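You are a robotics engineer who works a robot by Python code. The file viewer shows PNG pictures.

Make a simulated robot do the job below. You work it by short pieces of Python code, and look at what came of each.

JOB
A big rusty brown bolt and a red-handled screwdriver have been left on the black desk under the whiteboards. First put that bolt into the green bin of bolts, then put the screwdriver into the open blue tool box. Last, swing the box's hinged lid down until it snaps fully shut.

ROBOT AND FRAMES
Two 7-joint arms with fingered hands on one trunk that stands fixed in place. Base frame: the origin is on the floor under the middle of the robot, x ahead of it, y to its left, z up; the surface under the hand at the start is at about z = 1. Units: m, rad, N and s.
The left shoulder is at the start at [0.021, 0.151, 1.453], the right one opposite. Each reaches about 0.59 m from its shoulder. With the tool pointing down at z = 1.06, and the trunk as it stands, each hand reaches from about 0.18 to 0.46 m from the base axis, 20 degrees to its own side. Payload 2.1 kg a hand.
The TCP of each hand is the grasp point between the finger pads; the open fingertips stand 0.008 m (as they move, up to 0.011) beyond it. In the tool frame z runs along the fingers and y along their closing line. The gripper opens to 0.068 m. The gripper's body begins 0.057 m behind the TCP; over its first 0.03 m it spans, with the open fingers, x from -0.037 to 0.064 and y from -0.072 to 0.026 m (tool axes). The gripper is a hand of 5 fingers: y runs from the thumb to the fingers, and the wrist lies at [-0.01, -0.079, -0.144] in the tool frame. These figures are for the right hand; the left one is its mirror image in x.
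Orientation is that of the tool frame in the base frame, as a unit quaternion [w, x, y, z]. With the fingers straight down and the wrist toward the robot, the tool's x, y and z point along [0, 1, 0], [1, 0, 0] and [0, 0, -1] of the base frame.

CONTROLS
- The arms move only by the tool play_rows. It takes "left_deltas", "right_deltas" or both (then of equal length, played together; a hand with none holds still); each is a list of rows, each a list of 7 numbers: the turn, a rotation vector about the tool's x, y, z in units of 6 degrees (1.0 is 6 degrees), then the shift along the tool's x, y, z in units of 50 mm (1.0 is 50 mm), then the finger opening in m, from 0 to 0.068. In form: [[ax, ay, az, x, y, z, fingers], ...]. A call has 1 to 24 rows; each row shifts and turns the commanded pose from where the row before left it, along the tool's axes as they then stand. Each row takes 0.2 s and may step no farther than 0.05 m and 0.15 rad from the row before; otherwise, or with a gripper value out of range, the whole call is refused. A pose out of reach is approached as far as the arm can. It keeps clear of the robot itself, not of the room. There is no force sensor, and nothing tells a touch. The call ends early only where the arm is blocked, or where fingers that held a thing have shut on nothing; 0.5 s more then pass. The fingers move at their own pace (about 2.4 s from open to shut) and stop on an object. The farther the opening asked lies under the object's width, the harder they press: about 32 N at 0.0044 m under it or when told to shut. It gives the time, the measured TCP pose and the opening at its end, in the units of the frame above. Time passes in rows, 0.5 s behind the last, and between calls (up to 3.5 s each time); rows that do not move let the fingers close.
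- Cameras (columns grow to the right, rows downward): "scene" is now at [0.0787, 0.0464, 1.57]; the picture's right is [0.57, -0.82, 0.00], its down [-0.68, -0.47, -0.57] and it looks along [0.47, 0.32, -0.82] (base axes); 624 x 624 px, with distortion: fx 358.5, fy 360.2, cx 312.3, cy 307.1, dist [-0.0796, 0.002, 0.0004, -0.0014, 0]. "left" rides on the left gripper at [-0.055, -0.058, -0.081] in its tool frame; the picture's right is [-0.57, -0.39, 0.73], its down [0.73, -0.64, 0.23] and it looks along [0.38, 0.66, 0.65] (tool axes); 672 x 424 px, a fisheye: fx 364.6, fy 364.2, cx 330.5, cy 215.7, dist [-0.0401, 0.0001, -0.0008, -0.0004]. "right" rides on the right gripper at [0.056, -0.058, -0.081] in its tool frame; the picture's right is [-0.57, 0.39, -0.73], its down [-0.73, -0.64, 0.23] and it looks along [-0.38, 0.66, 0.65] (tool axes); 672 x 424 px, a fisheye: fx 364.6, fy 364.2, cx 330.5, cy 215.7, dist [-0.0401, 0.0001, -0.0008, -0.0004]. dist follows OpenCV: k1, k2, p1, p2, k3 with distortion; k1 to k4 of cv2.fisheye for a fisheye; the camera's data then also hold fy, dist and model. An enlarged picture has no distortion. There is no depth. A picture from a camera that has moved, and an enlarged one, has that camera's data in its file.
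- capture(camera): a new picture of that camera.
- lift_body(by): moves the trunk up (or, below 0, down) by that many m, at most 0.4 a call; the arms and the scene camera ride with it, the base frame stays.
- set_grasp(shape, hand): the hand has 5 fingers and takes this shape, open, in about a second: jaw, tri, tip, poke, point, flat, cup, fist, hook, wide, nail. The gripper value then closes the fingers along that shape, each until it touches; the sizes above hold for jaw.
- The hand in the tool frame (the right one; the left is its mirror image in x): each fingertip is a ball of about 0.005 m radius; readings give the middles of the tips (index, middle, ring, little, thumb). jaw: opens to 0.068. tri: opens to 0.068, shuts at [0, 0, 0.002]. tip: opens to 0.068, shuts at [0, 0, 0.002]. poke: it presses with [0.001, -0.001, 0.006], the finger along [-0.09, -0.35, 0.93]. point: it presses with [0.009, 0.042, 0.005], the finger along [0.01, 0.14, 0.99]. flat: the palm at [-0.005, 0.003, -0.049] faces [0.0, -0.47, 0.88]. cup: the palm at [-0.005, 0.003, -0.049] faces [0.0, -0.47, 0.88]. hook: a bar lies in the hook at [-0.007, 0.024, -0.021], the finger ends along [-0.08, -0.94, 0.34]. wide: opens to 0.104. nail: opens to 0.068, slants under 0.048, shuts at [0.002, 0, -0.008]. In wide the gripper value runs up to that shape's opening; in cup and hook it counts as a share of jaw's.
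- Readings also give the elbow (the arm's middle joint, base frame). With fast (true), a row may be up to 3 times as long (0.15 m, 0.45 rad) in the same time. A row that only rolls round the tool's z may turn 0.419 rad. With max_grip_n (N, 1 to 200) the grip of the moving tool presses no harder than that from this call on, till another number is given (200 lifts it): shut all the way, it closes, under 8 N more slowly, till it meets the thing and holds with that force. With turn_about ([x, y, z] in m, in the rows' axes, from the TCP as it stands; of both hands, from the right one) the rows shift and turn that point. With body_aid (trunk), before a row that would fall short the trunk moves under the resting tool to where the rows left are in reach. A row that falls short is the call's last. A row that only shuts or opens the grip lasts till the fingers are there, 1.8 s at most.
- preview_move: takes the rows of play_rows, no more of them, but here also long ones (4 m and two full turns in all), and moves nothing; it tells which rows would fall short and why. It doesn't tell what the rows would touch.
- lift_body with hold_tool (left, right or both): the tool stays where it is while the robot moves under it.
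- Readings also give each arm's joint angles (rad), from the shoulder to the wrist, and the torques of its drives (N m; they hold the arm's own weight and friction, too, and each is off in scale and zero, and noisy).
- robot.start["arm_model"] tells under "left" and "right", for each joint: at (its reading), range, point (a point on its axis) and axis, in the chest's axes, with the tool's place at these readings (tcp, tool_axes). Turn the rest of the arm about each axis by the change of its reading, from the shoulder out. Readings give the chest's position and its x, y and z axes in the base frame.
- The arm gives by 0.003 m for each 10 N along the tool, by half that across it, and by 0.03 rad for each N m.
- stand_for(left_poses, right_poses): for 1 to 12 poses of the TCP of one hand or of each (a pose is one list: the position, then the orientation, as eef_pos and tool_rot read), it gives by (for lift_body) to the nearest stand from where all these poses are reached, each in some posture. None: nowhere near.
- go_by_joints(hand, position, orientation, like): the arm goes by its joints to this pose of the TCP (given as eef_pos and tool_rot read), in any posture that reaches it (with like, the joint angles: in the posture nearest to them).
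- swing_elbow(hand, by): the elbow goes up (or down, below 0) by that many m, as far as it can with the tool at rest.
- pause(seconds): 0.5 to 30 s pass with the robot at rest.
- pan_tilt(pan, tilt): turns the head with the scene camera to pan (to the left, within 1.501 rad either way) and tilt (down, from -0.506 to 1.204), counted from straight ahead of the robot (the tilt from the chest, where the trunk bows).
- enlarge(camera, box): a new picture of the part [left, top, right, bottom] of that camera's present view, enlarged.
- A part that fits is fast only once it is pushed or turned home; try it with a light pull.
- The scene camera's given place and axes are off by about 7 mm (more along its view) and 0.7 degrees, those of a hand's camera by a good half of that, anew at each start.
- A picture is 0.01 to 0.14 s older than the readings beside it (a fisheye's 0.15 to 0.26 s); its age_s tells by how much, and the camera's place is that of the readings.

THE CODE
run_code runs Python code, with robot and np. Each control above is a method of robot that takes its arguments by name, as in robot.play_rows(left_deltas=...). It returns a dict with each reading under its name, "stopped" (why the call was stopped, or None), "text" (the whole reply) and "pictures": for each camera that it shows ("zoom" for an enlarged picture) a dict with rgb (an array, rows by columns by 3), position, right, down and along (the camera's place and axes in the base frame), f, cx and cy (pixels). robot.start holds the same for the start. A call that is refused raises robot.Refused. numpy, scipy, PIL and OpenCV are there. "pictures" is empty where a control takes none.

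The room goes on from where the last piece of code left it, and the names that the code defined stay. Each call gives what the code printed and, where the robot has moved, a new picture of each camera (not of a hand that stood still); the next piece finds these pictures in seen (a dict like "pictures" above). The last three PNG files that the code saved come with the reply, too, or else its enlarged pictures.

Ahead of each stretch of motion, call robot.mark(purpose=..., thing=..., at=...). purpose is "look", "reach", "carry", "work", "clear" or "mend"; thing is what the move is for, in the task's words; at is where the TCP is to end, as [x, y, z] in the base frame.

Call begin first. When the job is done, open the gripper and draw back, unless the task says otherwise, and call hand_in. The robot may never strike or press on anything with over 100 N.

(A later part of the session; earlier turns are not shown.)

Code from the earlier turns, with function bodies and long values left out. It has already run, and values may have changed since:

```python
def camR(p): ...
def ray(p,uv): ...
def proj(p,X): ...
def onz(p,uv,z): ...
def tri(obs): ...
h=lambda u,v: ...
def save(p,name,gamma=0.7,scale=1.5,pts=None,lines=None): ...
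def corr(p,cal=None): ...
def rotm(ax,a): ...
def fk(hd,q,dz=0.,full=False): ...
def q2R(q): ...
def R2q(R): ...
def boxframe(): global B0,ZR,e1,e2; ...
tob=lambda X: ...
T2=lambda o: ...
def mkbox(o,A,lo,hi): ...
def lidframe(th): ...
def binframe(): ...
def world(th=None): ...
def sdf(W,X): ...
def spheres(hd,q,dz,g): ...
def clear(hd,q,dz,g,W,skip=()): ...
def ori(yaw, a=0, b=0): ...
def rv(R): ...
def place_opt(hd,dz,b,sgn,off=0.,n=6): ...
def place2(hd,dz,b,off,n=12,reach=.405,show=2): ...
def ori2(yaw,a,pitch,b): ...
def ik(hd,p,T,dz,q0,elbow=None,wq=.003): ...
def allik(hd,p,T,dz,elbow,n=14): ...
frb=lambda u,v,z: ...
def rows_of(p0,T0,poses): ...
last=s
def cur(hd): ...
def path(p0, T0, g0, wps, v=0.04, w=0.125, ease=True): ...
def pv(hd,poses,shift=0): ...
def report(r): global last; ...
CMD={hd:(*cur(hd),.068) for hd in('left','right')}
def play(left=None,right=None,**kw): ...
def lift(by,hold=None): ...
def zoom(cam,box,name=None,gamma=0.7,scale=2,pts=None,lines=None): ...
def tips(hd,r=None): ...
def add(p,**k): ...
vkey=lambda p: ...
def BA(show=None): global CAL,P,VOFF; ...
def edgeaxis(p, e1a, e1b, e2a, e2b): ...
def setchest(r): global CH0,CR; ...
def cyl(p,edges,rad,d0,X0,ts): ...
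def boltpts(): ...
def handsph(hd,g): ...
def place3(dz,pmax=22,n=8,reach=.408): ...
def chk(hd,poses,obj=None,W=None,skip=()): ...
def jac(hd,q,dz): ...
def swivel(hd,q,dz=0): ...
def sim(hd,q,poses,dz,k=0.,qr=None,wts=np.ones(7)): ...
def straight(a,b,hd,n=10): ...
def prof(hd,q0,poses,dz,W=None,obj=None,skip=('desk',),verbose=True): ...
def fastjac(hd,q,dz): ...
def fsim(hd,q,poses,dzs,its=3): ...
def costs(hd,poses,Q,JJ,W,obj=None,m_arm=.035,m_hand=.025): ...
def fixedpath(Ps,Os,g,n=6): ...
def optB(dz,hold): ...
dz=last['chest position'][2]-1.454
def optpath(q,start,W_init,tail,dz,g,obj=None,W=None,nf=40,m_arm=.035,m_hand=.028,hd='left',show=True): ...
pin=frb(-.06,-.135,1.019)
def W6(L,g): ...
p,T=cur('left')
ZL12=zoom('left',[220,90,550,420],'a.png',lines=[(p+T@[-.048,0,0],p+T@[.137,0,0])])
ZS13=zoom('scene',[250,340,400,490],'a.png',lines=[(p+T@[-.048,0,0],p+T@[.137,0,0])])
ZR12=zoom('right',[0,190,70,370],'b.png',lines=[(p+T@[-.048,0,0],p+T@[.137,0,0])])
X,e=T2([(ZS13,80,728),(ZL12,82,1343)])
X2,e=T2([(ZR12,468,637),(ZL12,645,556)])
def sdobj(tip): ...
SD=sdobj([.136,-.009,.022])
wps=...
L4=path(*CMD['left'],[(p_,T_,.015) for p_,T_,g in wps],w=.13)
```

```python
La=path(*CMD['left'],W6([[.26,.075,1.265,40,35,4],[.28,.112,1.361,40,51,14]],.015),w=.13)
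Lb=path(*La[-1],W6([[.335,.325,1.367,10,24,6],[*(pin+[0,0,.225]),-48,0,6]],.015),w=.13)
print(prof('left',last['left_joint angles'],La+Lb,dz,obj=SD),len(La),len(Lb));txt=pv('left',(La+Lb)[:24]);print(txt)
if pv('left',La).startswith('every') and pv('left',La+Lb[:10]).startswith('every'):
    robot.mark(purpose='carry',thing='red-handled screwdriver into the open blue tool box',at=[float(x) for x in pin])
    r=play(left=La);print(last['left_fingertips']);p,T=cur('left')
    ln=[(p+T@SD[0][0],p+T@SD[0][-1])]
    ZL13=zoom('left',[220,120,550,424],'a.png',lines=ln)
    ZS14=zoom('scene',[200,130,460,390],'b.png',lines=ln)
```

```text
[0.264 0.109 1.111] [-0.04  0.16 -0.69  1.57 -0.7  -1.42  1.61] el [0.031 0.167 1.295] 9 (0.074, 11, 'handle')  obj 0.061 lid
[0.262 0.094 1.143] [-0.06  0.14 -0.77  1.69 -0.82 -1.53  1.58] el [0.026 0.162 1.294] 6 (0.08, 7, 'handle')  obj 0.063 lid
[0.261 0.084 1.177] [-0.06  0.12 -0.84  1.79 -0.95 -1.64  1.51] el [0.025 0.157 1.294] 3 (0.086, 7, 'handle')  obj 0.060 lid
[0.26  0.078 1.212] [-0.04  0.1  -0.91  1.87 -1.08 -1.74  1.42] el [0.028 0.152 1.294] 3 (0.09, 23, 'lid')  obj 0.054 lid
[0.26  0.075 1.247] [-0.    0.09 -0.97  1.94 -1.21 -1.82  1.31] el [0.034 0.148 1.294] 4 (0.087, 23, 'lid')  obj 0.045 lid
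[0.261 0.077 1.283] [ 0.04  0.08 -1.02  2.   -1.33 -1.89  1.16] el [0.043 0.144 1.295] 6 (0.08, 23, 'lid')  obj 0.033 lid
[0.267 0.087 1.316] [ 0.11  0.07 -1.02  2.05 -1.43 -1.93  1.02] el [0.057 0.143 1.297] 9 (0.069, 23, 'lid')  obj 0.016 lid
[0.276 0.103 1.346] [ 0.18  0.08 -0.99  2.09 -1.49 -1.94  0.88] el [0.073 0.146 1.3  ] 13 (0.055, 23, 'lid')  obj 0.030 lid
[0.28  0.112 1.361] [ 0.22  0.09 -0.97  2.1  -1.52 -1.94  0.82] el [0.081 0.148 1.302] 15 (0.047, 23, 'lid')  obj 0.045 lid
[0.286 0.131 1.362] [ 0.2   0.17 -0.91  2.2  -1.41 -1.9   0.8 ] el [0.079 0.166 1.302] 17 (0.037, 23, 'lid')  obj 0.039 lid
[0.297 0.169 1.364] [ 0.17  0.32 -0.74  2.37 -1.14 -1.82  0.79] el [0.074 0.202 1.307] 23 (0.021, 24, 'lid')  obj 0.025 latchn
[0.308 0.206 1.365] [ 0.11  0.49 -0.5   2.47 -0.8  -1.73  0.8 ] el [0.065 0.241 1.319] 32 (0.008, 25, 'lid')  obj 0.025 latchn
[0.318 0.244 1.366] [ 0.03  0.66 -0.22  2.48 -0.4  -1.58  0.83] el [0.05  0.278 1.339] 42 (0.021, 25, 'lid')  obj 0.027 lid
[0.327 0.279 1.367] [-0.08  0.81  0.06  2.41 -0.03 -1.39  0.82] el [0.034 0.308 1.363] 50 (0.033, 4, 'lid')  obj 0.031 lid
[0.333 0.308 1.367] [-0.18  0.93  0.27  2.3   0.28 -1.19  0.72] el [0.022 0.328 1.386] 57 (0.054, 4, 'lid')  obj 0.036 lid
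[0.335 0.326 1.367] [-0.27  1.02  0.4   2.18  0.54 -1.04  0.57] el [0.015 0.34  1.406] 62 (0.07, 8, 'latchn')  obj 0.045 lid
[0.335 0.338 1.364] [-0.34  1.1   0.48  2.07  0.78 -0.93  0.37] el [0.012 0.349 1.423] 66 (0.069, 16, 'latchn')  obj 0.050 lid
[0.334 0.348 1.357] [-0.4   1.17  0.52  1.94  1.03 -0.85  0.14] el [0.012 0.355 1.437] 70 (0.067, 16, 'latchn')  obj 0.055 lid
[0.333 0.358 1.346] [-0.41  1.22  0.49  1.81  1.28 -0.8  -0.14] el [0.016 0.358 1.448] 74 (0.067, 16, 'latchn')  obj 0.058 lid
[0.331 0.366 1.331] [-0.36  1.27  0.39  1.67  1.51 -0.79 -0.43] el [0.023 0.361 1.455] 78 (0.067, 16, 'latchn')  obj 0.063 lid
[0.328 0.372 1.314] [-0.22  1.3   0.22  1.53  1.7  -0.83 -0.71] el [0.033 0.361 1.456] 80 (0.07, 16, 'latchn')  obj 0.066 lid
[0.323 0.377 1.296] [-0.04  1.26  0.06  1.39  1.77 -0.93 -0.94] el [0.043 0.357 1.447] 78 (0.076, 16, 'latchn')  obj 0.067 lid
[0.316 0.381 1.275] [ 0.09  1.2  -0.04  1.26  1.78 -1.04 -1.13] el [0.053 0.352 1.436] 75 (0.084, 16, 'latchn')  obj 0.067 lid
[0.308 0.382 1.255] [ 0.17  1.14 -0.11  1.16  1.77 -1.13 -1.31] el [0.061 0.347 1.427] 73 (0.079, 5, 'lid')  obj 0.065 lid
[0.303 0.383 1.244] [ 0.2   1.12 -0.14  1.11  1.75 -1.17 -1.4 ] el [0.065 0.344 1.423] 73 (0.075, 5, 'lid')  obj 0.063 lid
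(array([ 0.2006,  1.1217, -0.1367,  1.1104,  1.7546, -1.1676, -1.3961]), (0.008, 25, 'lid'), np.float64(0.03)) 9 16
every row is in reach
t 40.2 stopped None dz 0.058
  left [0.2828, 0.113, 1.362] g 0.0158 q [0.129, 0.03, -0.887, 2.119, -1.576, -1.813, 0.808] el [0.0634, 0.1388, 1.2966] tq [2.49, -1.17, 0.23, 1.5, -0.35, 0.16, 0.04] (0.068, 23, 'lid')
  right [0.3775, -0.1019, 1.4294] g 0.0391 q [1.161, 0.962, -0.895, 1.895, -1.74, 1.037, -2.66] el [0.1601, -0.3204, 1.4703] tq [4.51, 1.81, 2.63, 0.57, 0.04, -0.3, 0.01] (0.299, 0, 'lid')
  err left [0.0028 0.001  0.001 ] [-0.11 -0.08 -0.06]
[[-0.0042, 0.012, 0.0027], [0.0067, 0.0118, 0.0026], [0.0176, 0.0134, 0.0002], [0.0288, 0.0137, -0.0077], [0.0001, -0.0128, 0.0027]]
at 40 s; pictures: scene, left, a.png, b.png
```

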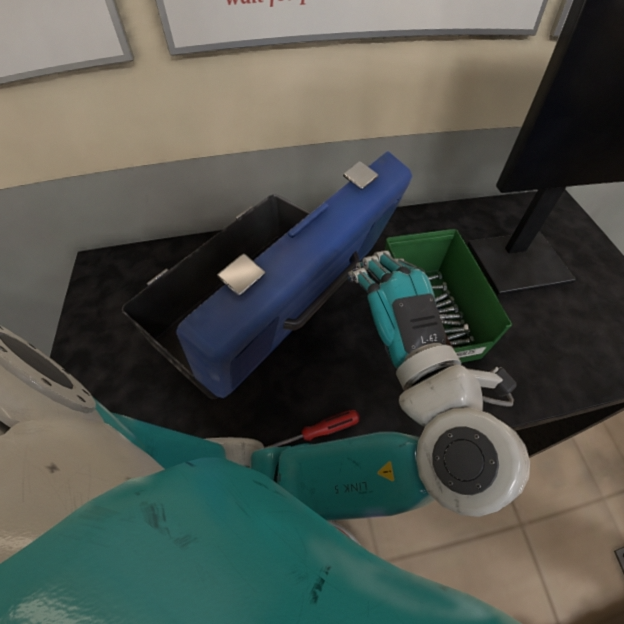

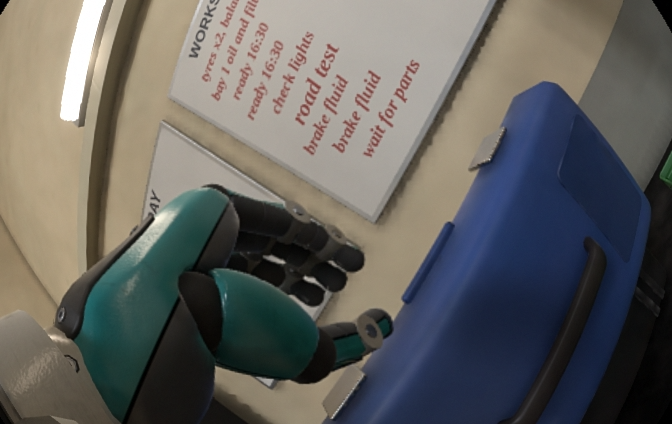

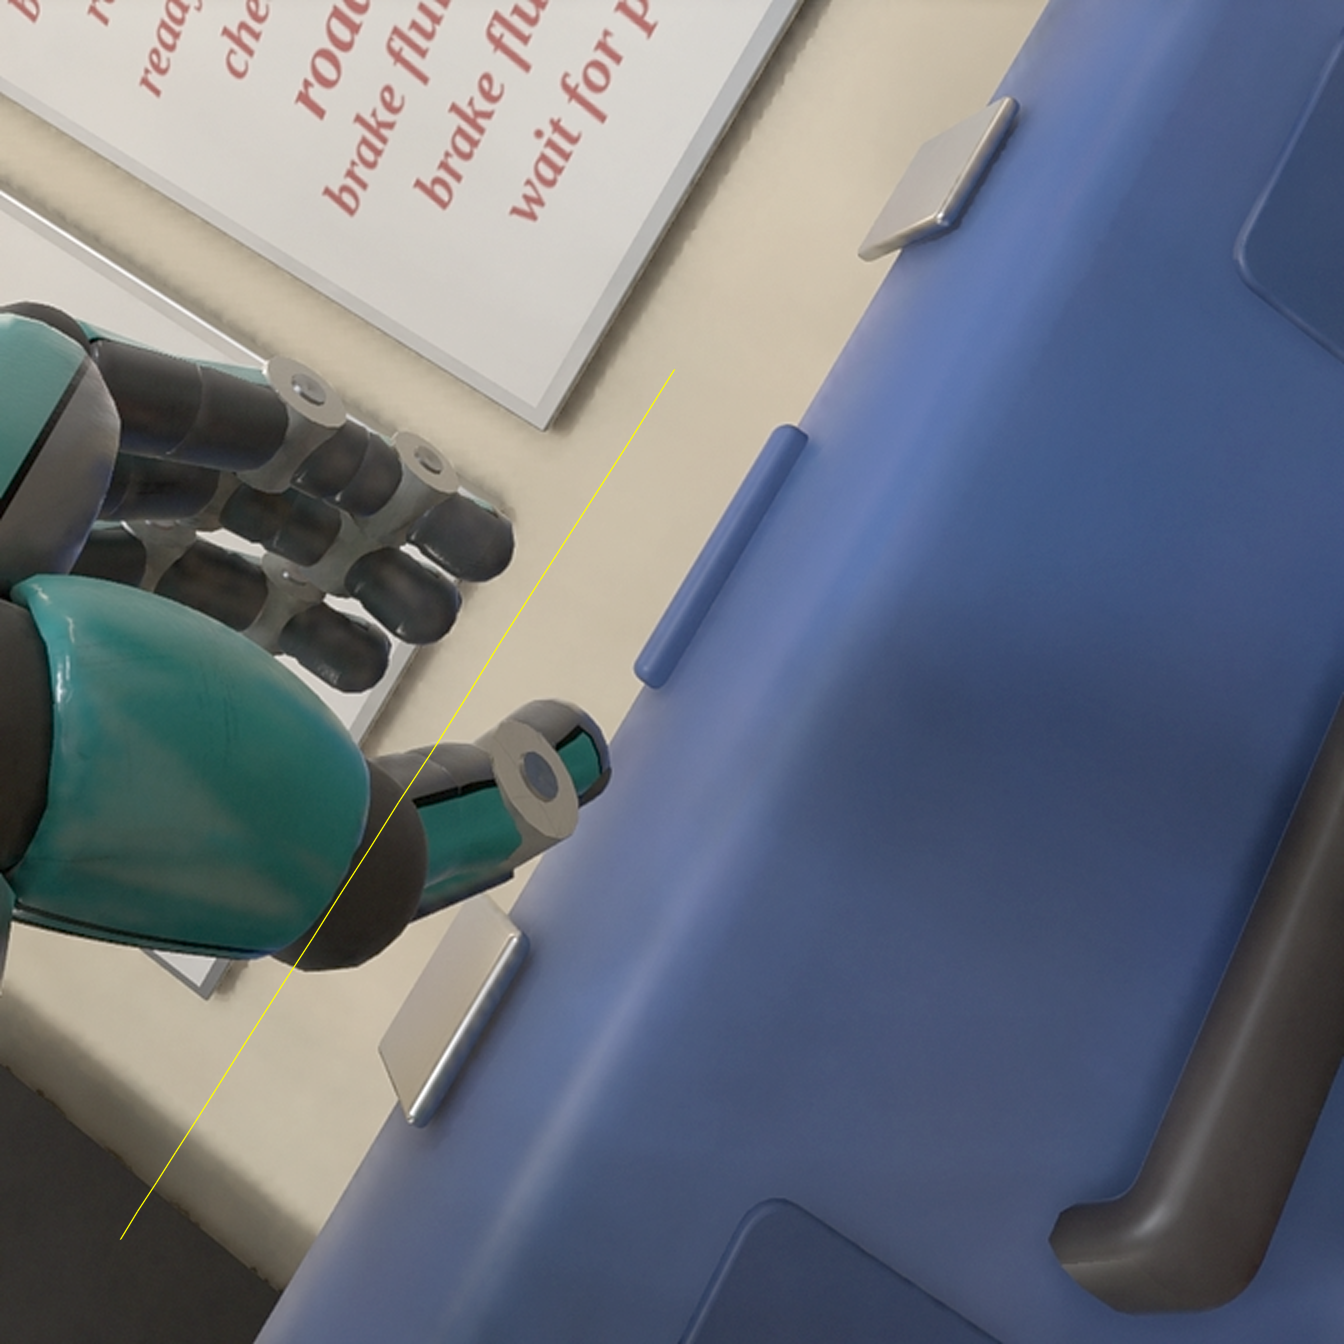

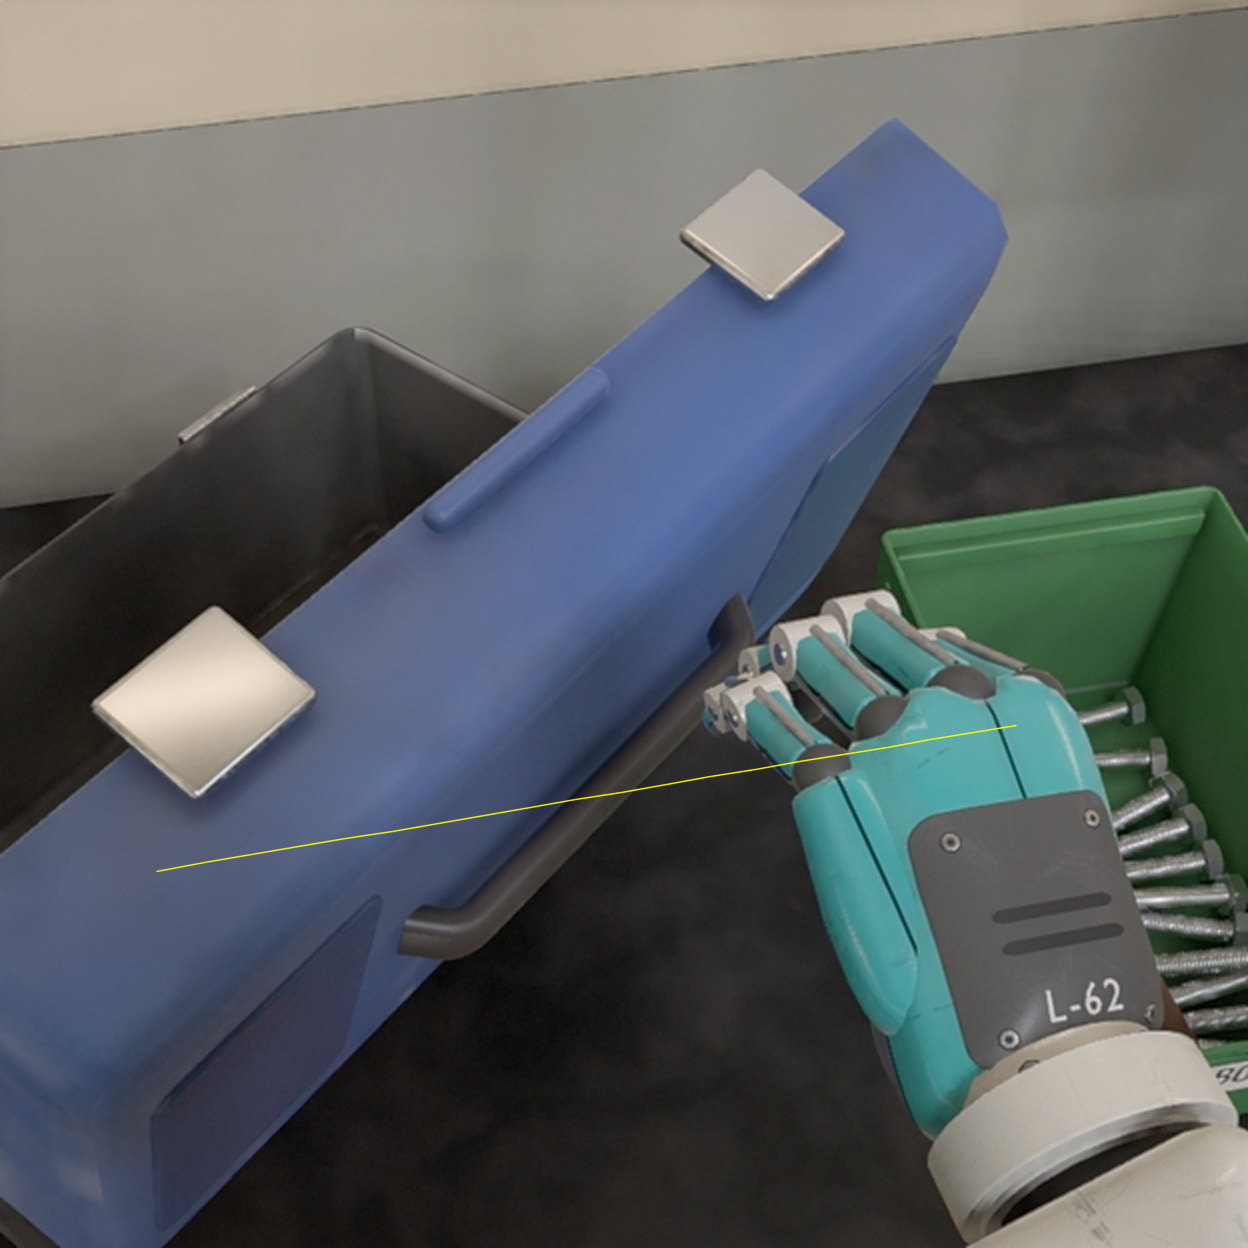

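```python
ZS15=zoom('scene',[260,375,370,485],'a.png')
ZR13=zoom('right',[0,240,70,350],'b.png')
```

```text
at 40 s; pictures: a.png, b.png
```

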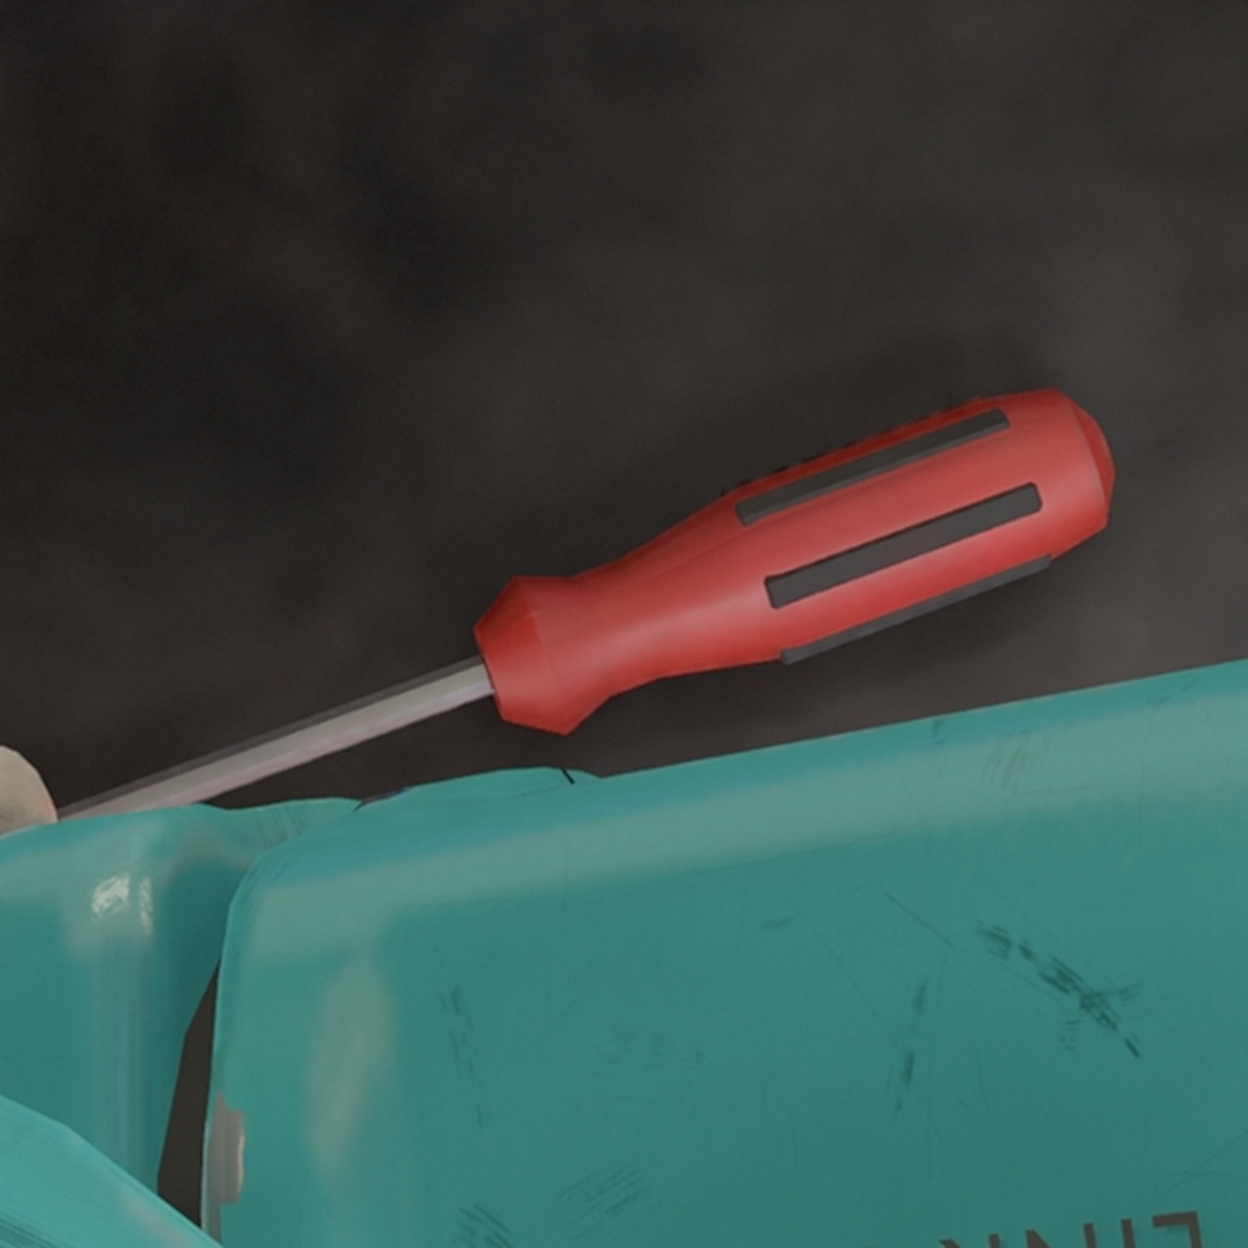

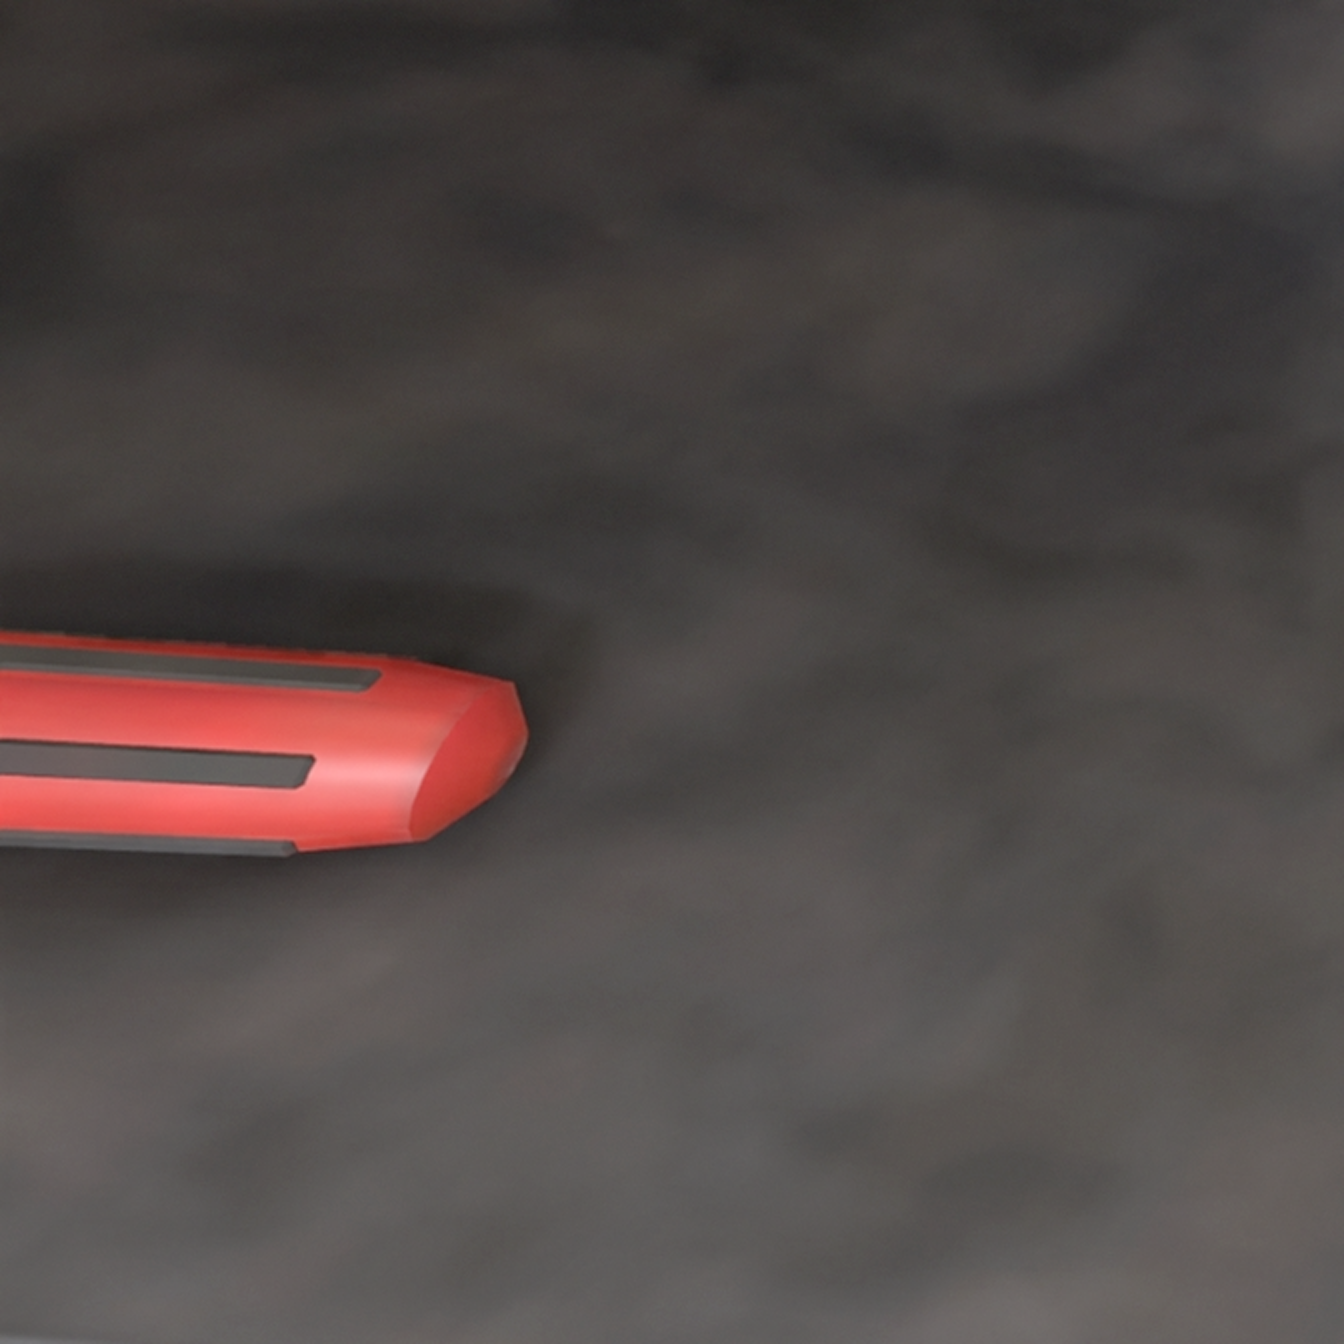

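```python
print(T2([(ZS15,1038,496),(ZR13,306,772)]),T2([(ZS15,1005,417),(ZR13,372,681)]))
bt,nk,sh_=[onz(corr(ZS15),h(*uv),1.013) for uv in[(1110,456),(486,676),(140,808)]];print(bt,nk,sh_)
sd=(sh_-bt);sd/=np.linalg.norm(sd);ysd=np.degrees(np.arctan2(sd[1],sd[0]))-90
ps=bt+sd*.048;ps[2]=1.009;print(ps,ysd)
Ts=ori(ysd,0,-10);off=np.array([.0018,.001,.001])
Lm=path(*CMD['left'],W6([[.262,.10,1.25,44,30,2]],.045)+[(ps-off+[0,-.002,.085],Ts,.05),(ps-off+[0,0,.035],Ts,.05)])
res=prof('left',last['left_joint angles'],Lm+[(ps,Ts,.05)],dz);txt=pv('left',Lm+[(ps,Ts,.05)]);print(res,txt)
if res[1][0]>.015 and txt.startswith('every'):
    robot.mark(purpose='mend',thing='red-handled screwdriver that slipped onto the desk',at=[float(x) for x in ps])
    r=play(left=Lm)
    ZL14=zoom('left',[290,110,600,420],'a.png',pts=tips('left'),lines=[(bt,sh_)])
```

```text
(array([0.2712, 0.1021, 1.0249]), [0.0002, 0.0002]) (array([0.2787, 0.1125, 1.0249]), [0.0001, 0.0001])
[0.2867 0.0974 1.013 ] [0.2052 0.1577 1.013 ] [0.1609 0.1888 1.013 ]
[0.2479 0.1256 1.009 ] 53.99155913297042
[0.277 0.109 1.345] [ 0.09  0.03 -0.89  2.1  -1.54 -1.82  0.88] el [0.055 0.135 1.297] 6 (0.075, 23, 'lid') 
[0.271 0.104 1.313] [ 0.02  0.04 -0.88  2.08 -1.44 -1.81  1.  ] el [0.04  0.138 1.295] 3 (0.075, 2, 'lid') 
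[0.266 0.101 1.279] [-0.05  0.06 -0.85  2.06 -1.32 -1.78  1.13] el [0.027 0.143 1.294] 0 (0.071, 3, 'lid') 
[0.261 0.1   1.246] [-0.1   0.08 -0.81  2.02 -1.2  -1.72  1.26] el [0.016 0.148 1.294] -1 (0.07, 7, 'lid') 
[0.258 0.102 1.218] [-0.14  0.1  -0.75  1.99 -1.08 -1.66  1.36] el [0.007 0.153 1.294] -2 (0.07, 3, 'handle') 
[0.254 0.106 1.194] [-0.18  0.11 -0.68  1.97 -0.96 -1.59  1.44] el [0.001 0.158 1.295] -2 (0.06, 7, 'handle') 
[0.251 0.111 1.169] [-0.2   0.13 -0.61  1.93 -0.83 -1.51  1.51] el [-0.004  0.164  1.296] -1 (0.054, 7, 'handle') 
[0.248 0.117 1.139] [-0.22  0.15 -0.54  1.85 -0.7  -1.4   1.59] el [-0.006  0.169  1.296] 2 (0.057, 7, 'handle') 
[0.246 0.122 1.101] [-0.21  0.16 -0.5   1.68 -0.63 -1.24  1.68] el [-0.002  0.172  1.296] 4 (0.072, 7, 'lid') 
[0.246 0.124 1.062] [-0.15  0.13 -0.51  1.42 -0.67 -1.09  1.81] el [0.01  0.165 1.295] 5 (0.08, 7, 'lid') 
[0.246 0.125 1.043] [-0.11  0.11 -0.52  1.27 -0.71 -1.01  1.89] el [0.019 0.16  1.294] 5 (0.084, 26, 'lid') 
[0.248 0.126 1.009] [ 0.01  0.04 -0.54  0.9  -0.82 -0.85  2.09] el [0.045 0.146 1.295] 6 (0.078, 23, 'lid') 
(array([ 0.0147,  0.0434, -0.5358,  0.9035, -0.8235, -0.8485,  2.0906]), (0.054, 7, 'handle'), np.float64(0.19)) every row is in reach
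t 42.9 stopped None dz 0.058
  left [0.2468, 0.1237, 1.0411] g 0.0493 q [-0.073, 0.159, -0.602, 1.265, -0.663, -1.044, 1.946] el [0.0253, 0.1724, 1.2945] tq [1.53, -0.59, 0.27, 1.42, -0.3, 0.01, 0.02] (0.033, 1, 'desk')
  right [0.3775, -0.102, 1.4295] g 0.0391 q [1.161, 0.963, -0.894, 1.894, -1.738, 1.037, -2.662] el [0.1601, -0.3204, 1.4703] tq [4.44, 1.74, 2.63, 0.7, 0.0, -0.28, 0.05] (0.3, 0, 'lid')
  err left [ 0.0007 -0.0009 -0.0019] [ 0.1  -0.05 -0.02]
at 43 s; pictures: scene, left, a.png
```

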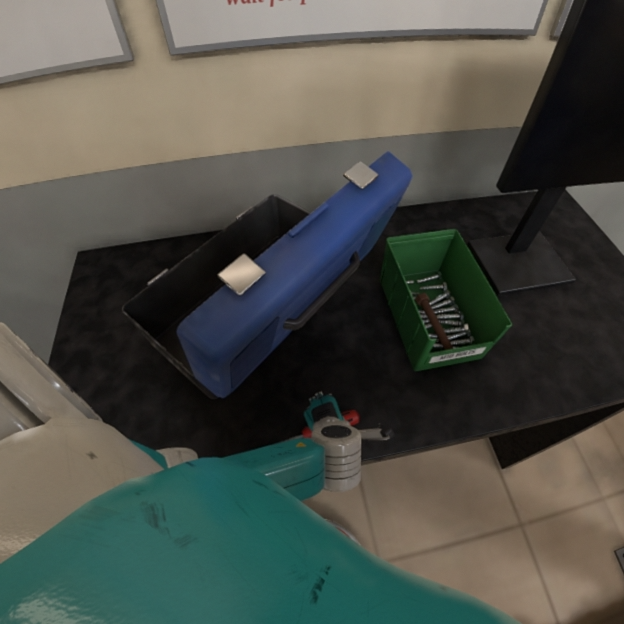

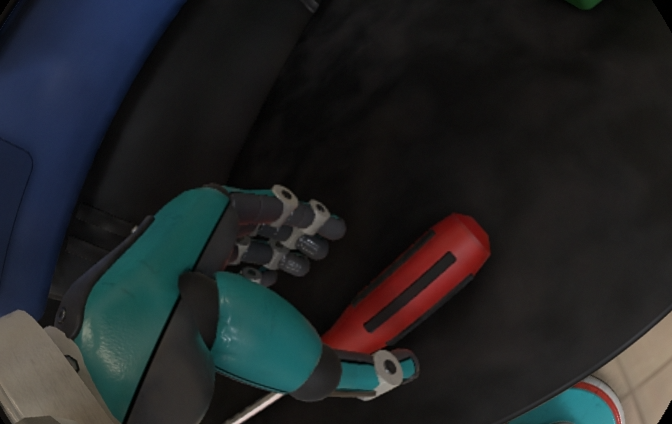

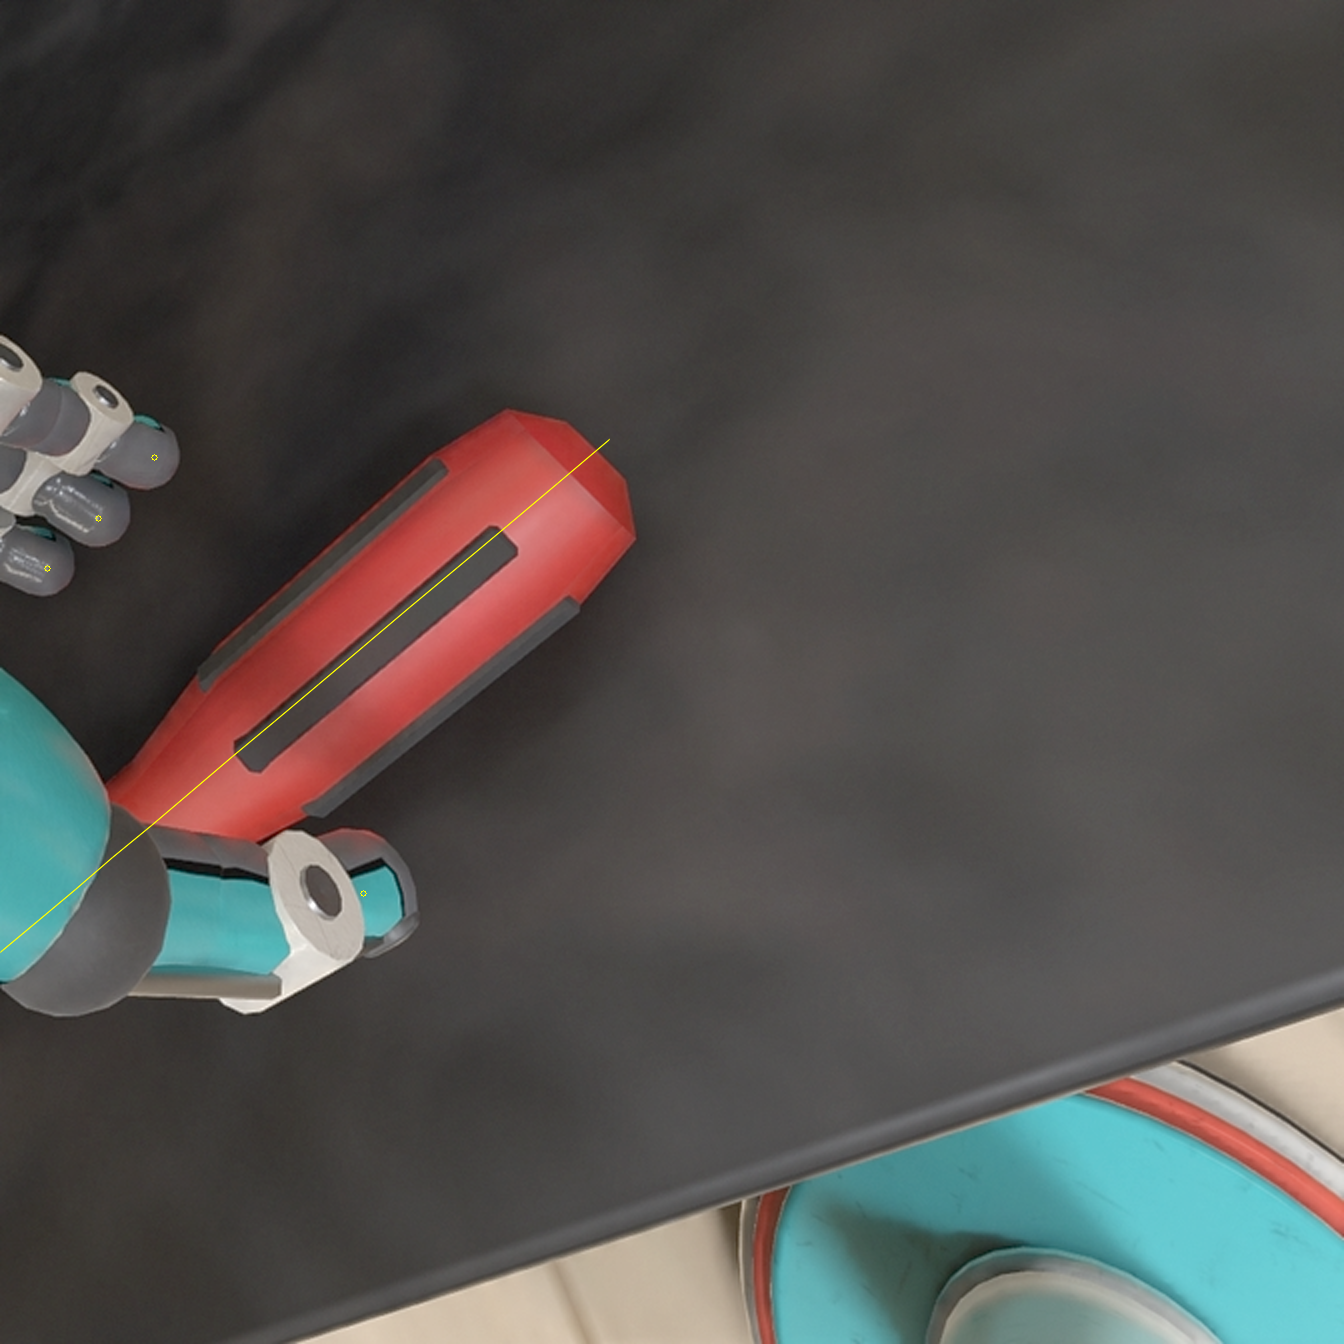

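```python
for a,b in[((1038,496),(506,538)),((770,593),(246,758)),((1005,417),(441,467)),((740,516),(202,681))]: print(T2([(ZS15,*a),(ZL14,*b)]))
psc=np.array([ps[0]-.001,ps[1],1.0095])
r=play(left=path(*CMD['left'],[(psc,Ts,.046)],v=.015));print(tips('left'))
ZL15=zoom('left',[270,90,600,420],'a.png',pts=tips('left'),lines=[(bt,sh_)])
ZR14=zoom('right',[0,240,70,350],'b.png',pts=tips('left'))
```

```text
(array([0.2706, 0.102 , 1.0244]), [0.0009, 0.0009])
(array([0.236 , 0.1273, 1.0237]), [0.0009, 0.0009])
(array([0.278 , 0.1125, 1.024 ]), [0.0011, 0.0011])
(array([0.243 , 0.1374, 1.0238]), [0.0008, 0.0008])
t 44.1 stopped None dz 0.058
  left [0.2482, 0.1243, 1.0095] g 0.0456 q [0.028, 0.087, -0.614, 0.932, -0.759, -0.885, 2.114] el [0.0484, 0.154, 1.2945] tq [2.06, -0.27, 0.48, 1.41, -0.16, -0.1, -0.04] (0.0, 1, 'desk')
  right [0.3774, -0.102, 1.4295] g 0.0391 q [1.161, 0.963, -0.894, 1.894, -1.738, 1.037, -2.662] el [0.1601, -0.3204, 1.4703] tq [4.59, 1.49, 2.54, 0.52, 0.0, -0.29, 0.03] (0.3, 0, 'lid')
  err left [ 0.0013 -0.0013  0.    ] [ 0.1  -0.05 -0.02]
[[0.2673 0.1429 1.0069]
 [0.2589 0.1496 1.005 ]
 [0.2501 0.1574 1.0068]
 [0.2412 0.1633 1.0124]
 [0.2313 0.1013 1.0075]]
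at 44 s; pictures: scene, left, a.png, b.png
```

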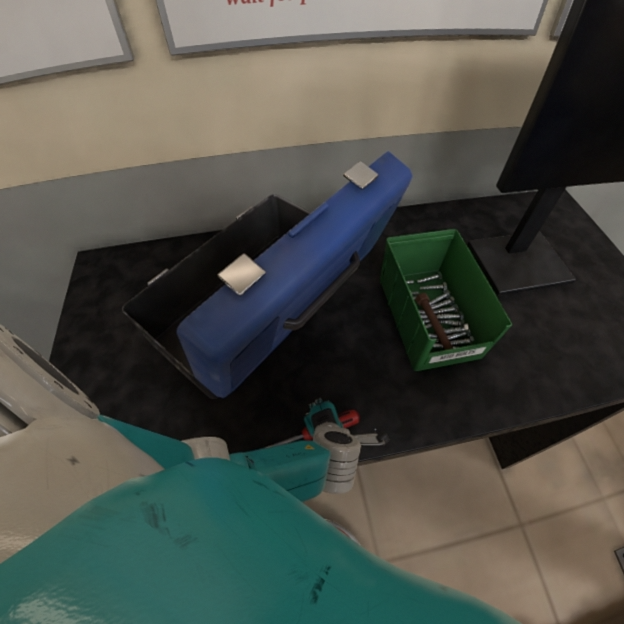

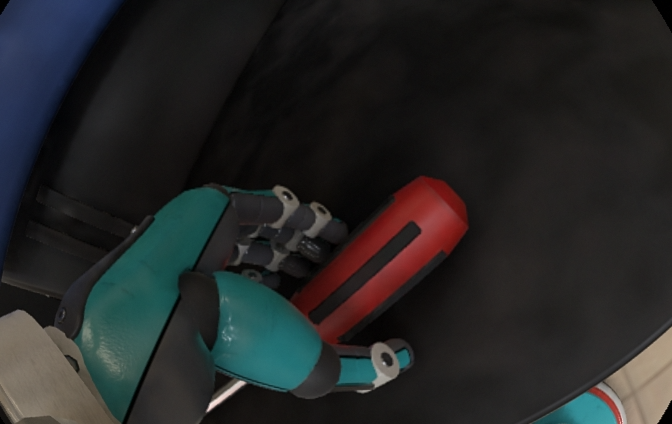

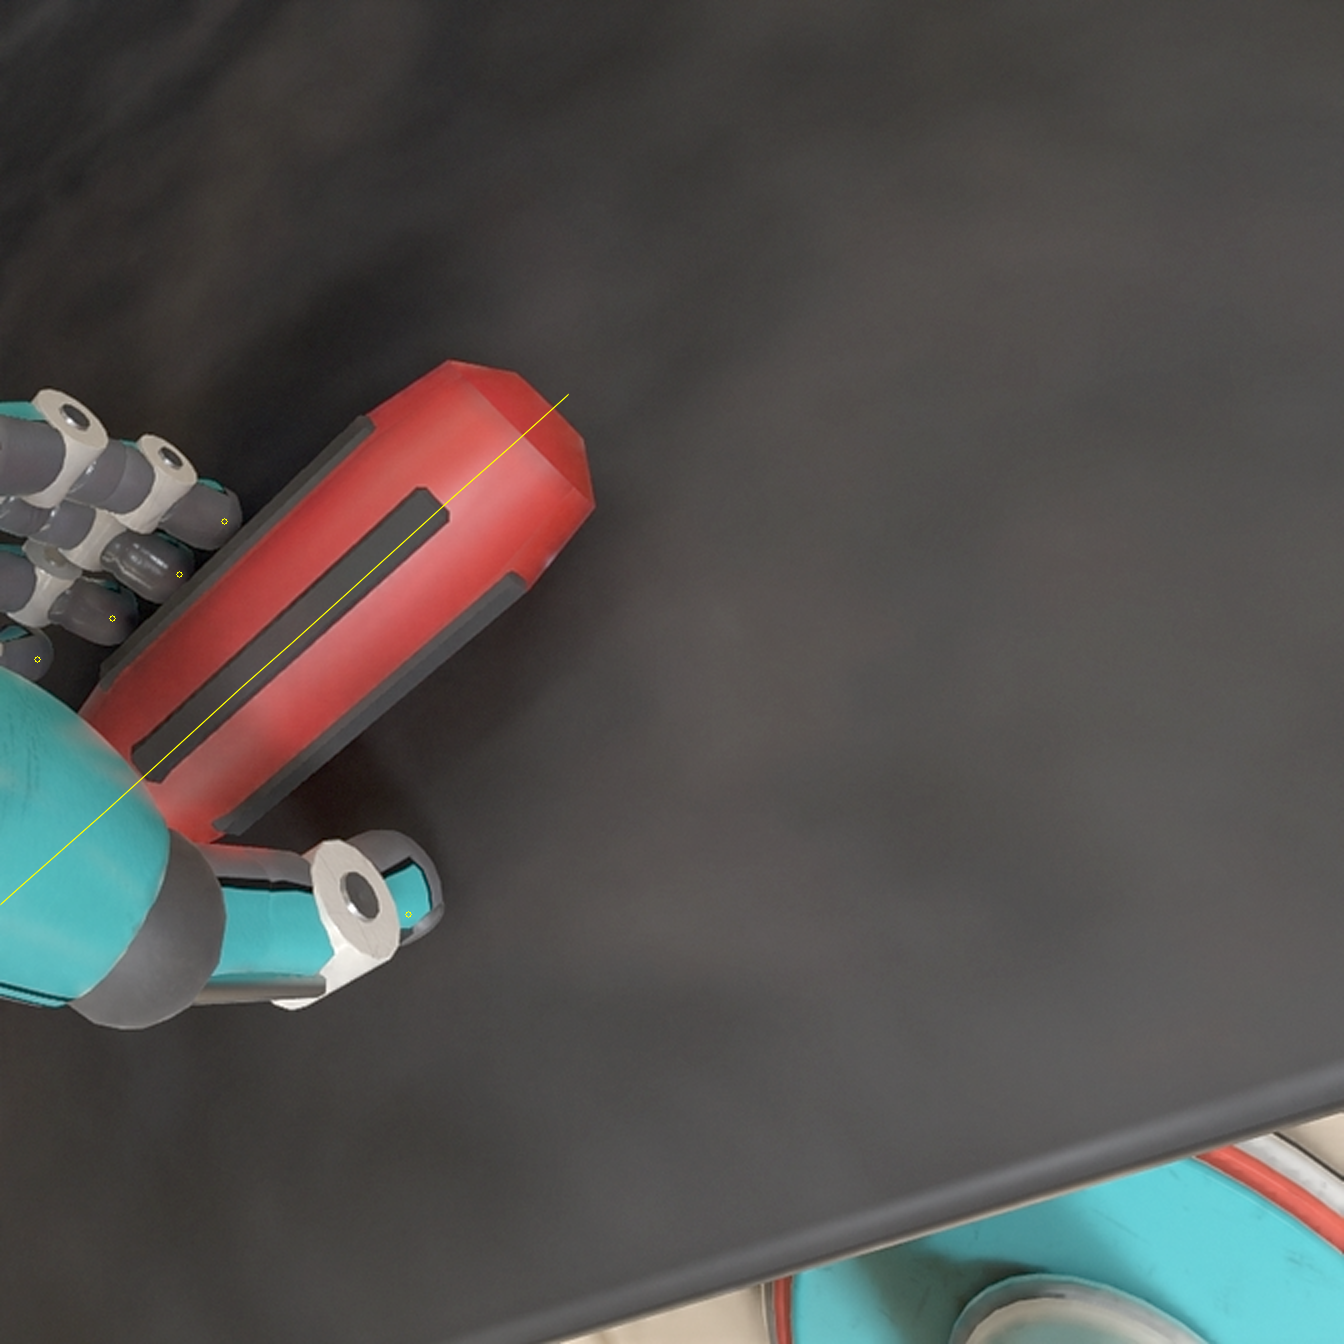

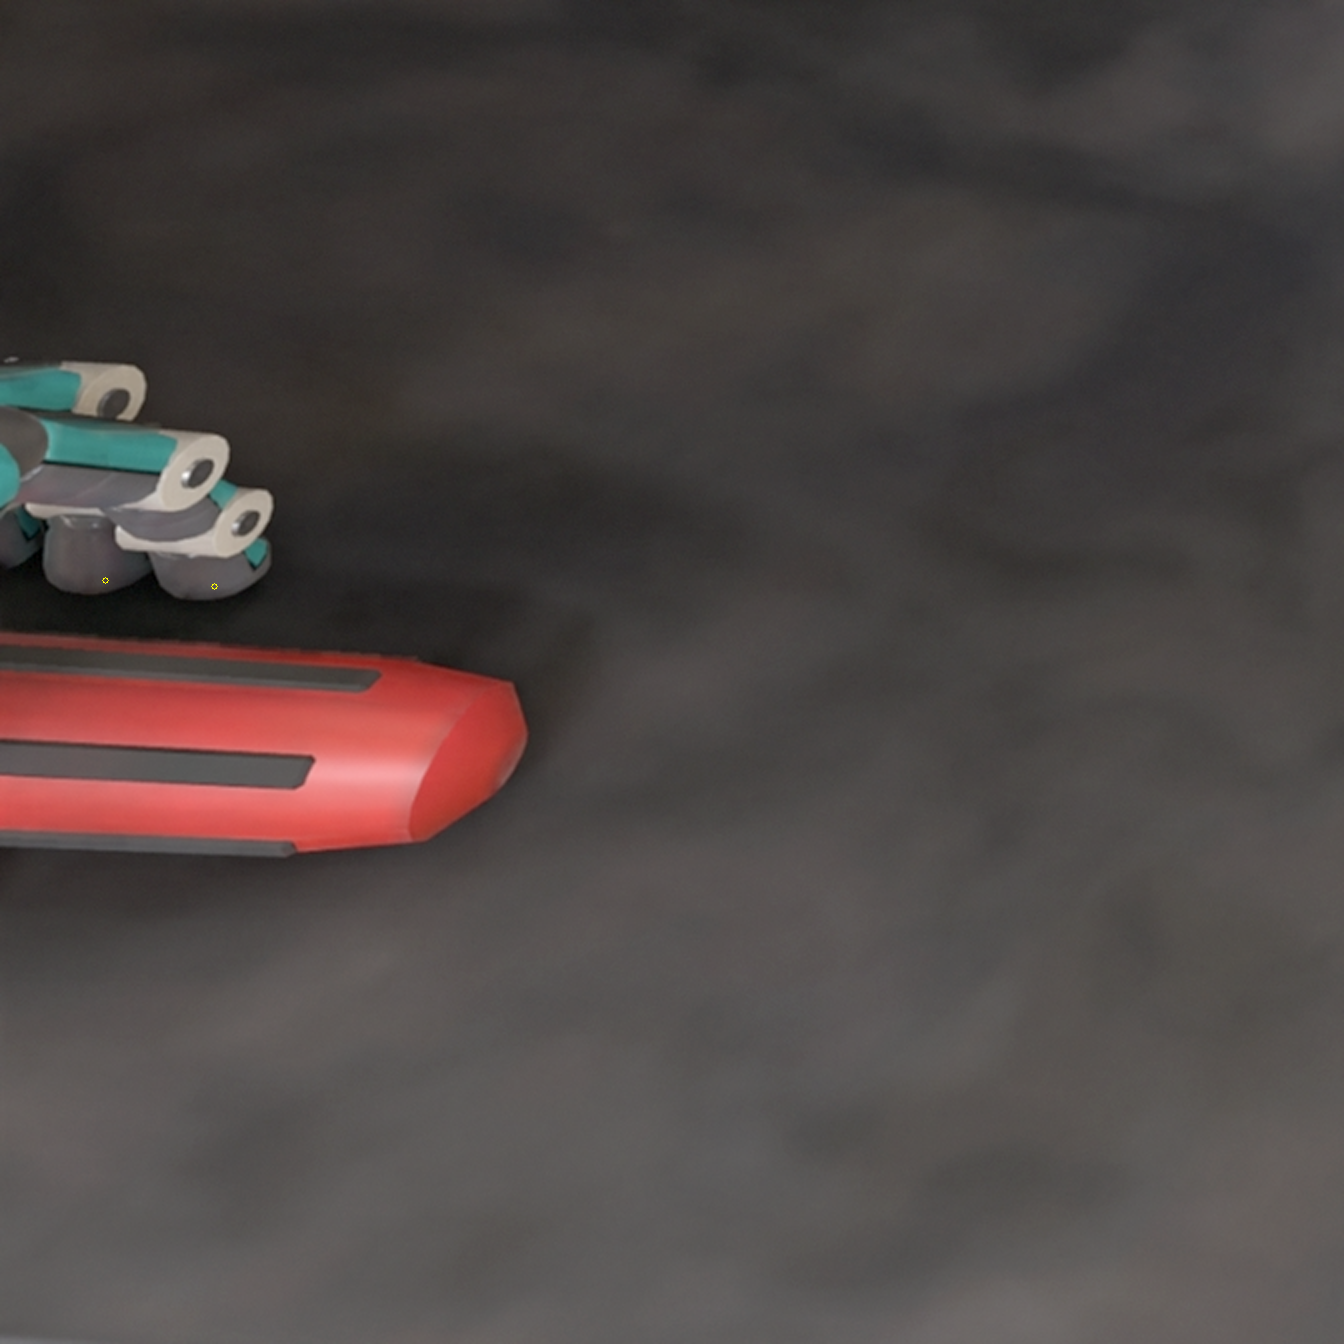

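```python
robot.mark(purpose='mend',thing='red-handled screwdriver that slipped onto the desk',at=[float(x) for x in ps])
r=play(left=[(psc,Ts,0.)],max_grip_n=25);print(last['left_fingertips'])
ZL16=zoom('left',[200,60,564,424],'a.png',pts=tips('left'),lines=[(bt,sh_)])
ZS16=zoom('scene',[250,360,400,510],'b.png',lines=[(bt,sh_)])
```

```text
t 46.0 stopped None dz 0.058
  left [0.2481, 0.1245, 1.0094] g 0.0118 q [0.028, 0.087, -0.614, 0.93, -0.759, -0.885, 2.114] el [0.0484, 0.154, 1.2945] tq [2.53, -0.63, 0.43, 1.32, -0.28, -0.04, 0.01] (0.0, 1, 'desk')
  right [0.3775, -0.1019, 1.4295] g 0.0391 q [1.161, 0.963, -0.894, 1.894, -1.738, 1.037, -2.662] el [0.1601, -0.3204, 1.4703] tq [4.82, 1.25, 2.45, 0.46, -0.01, -0.28, 0.02] (0.3, 0, 'lid')
  err left [ 0.0012 -0.0011 -0.0001] [ 0.1  -0.05 -0.02]
[[-0.0031, 0.0053, -0.0007], [0.0062, 0.0002, -0.0023], [0.0178, 0.0026, -0.0025], [0.0284, 0.0122, -0.0082], [-0.0024, 0.0002, -0.0027]]
at 46 s; pictures: scene, left, a.png, b.png
```

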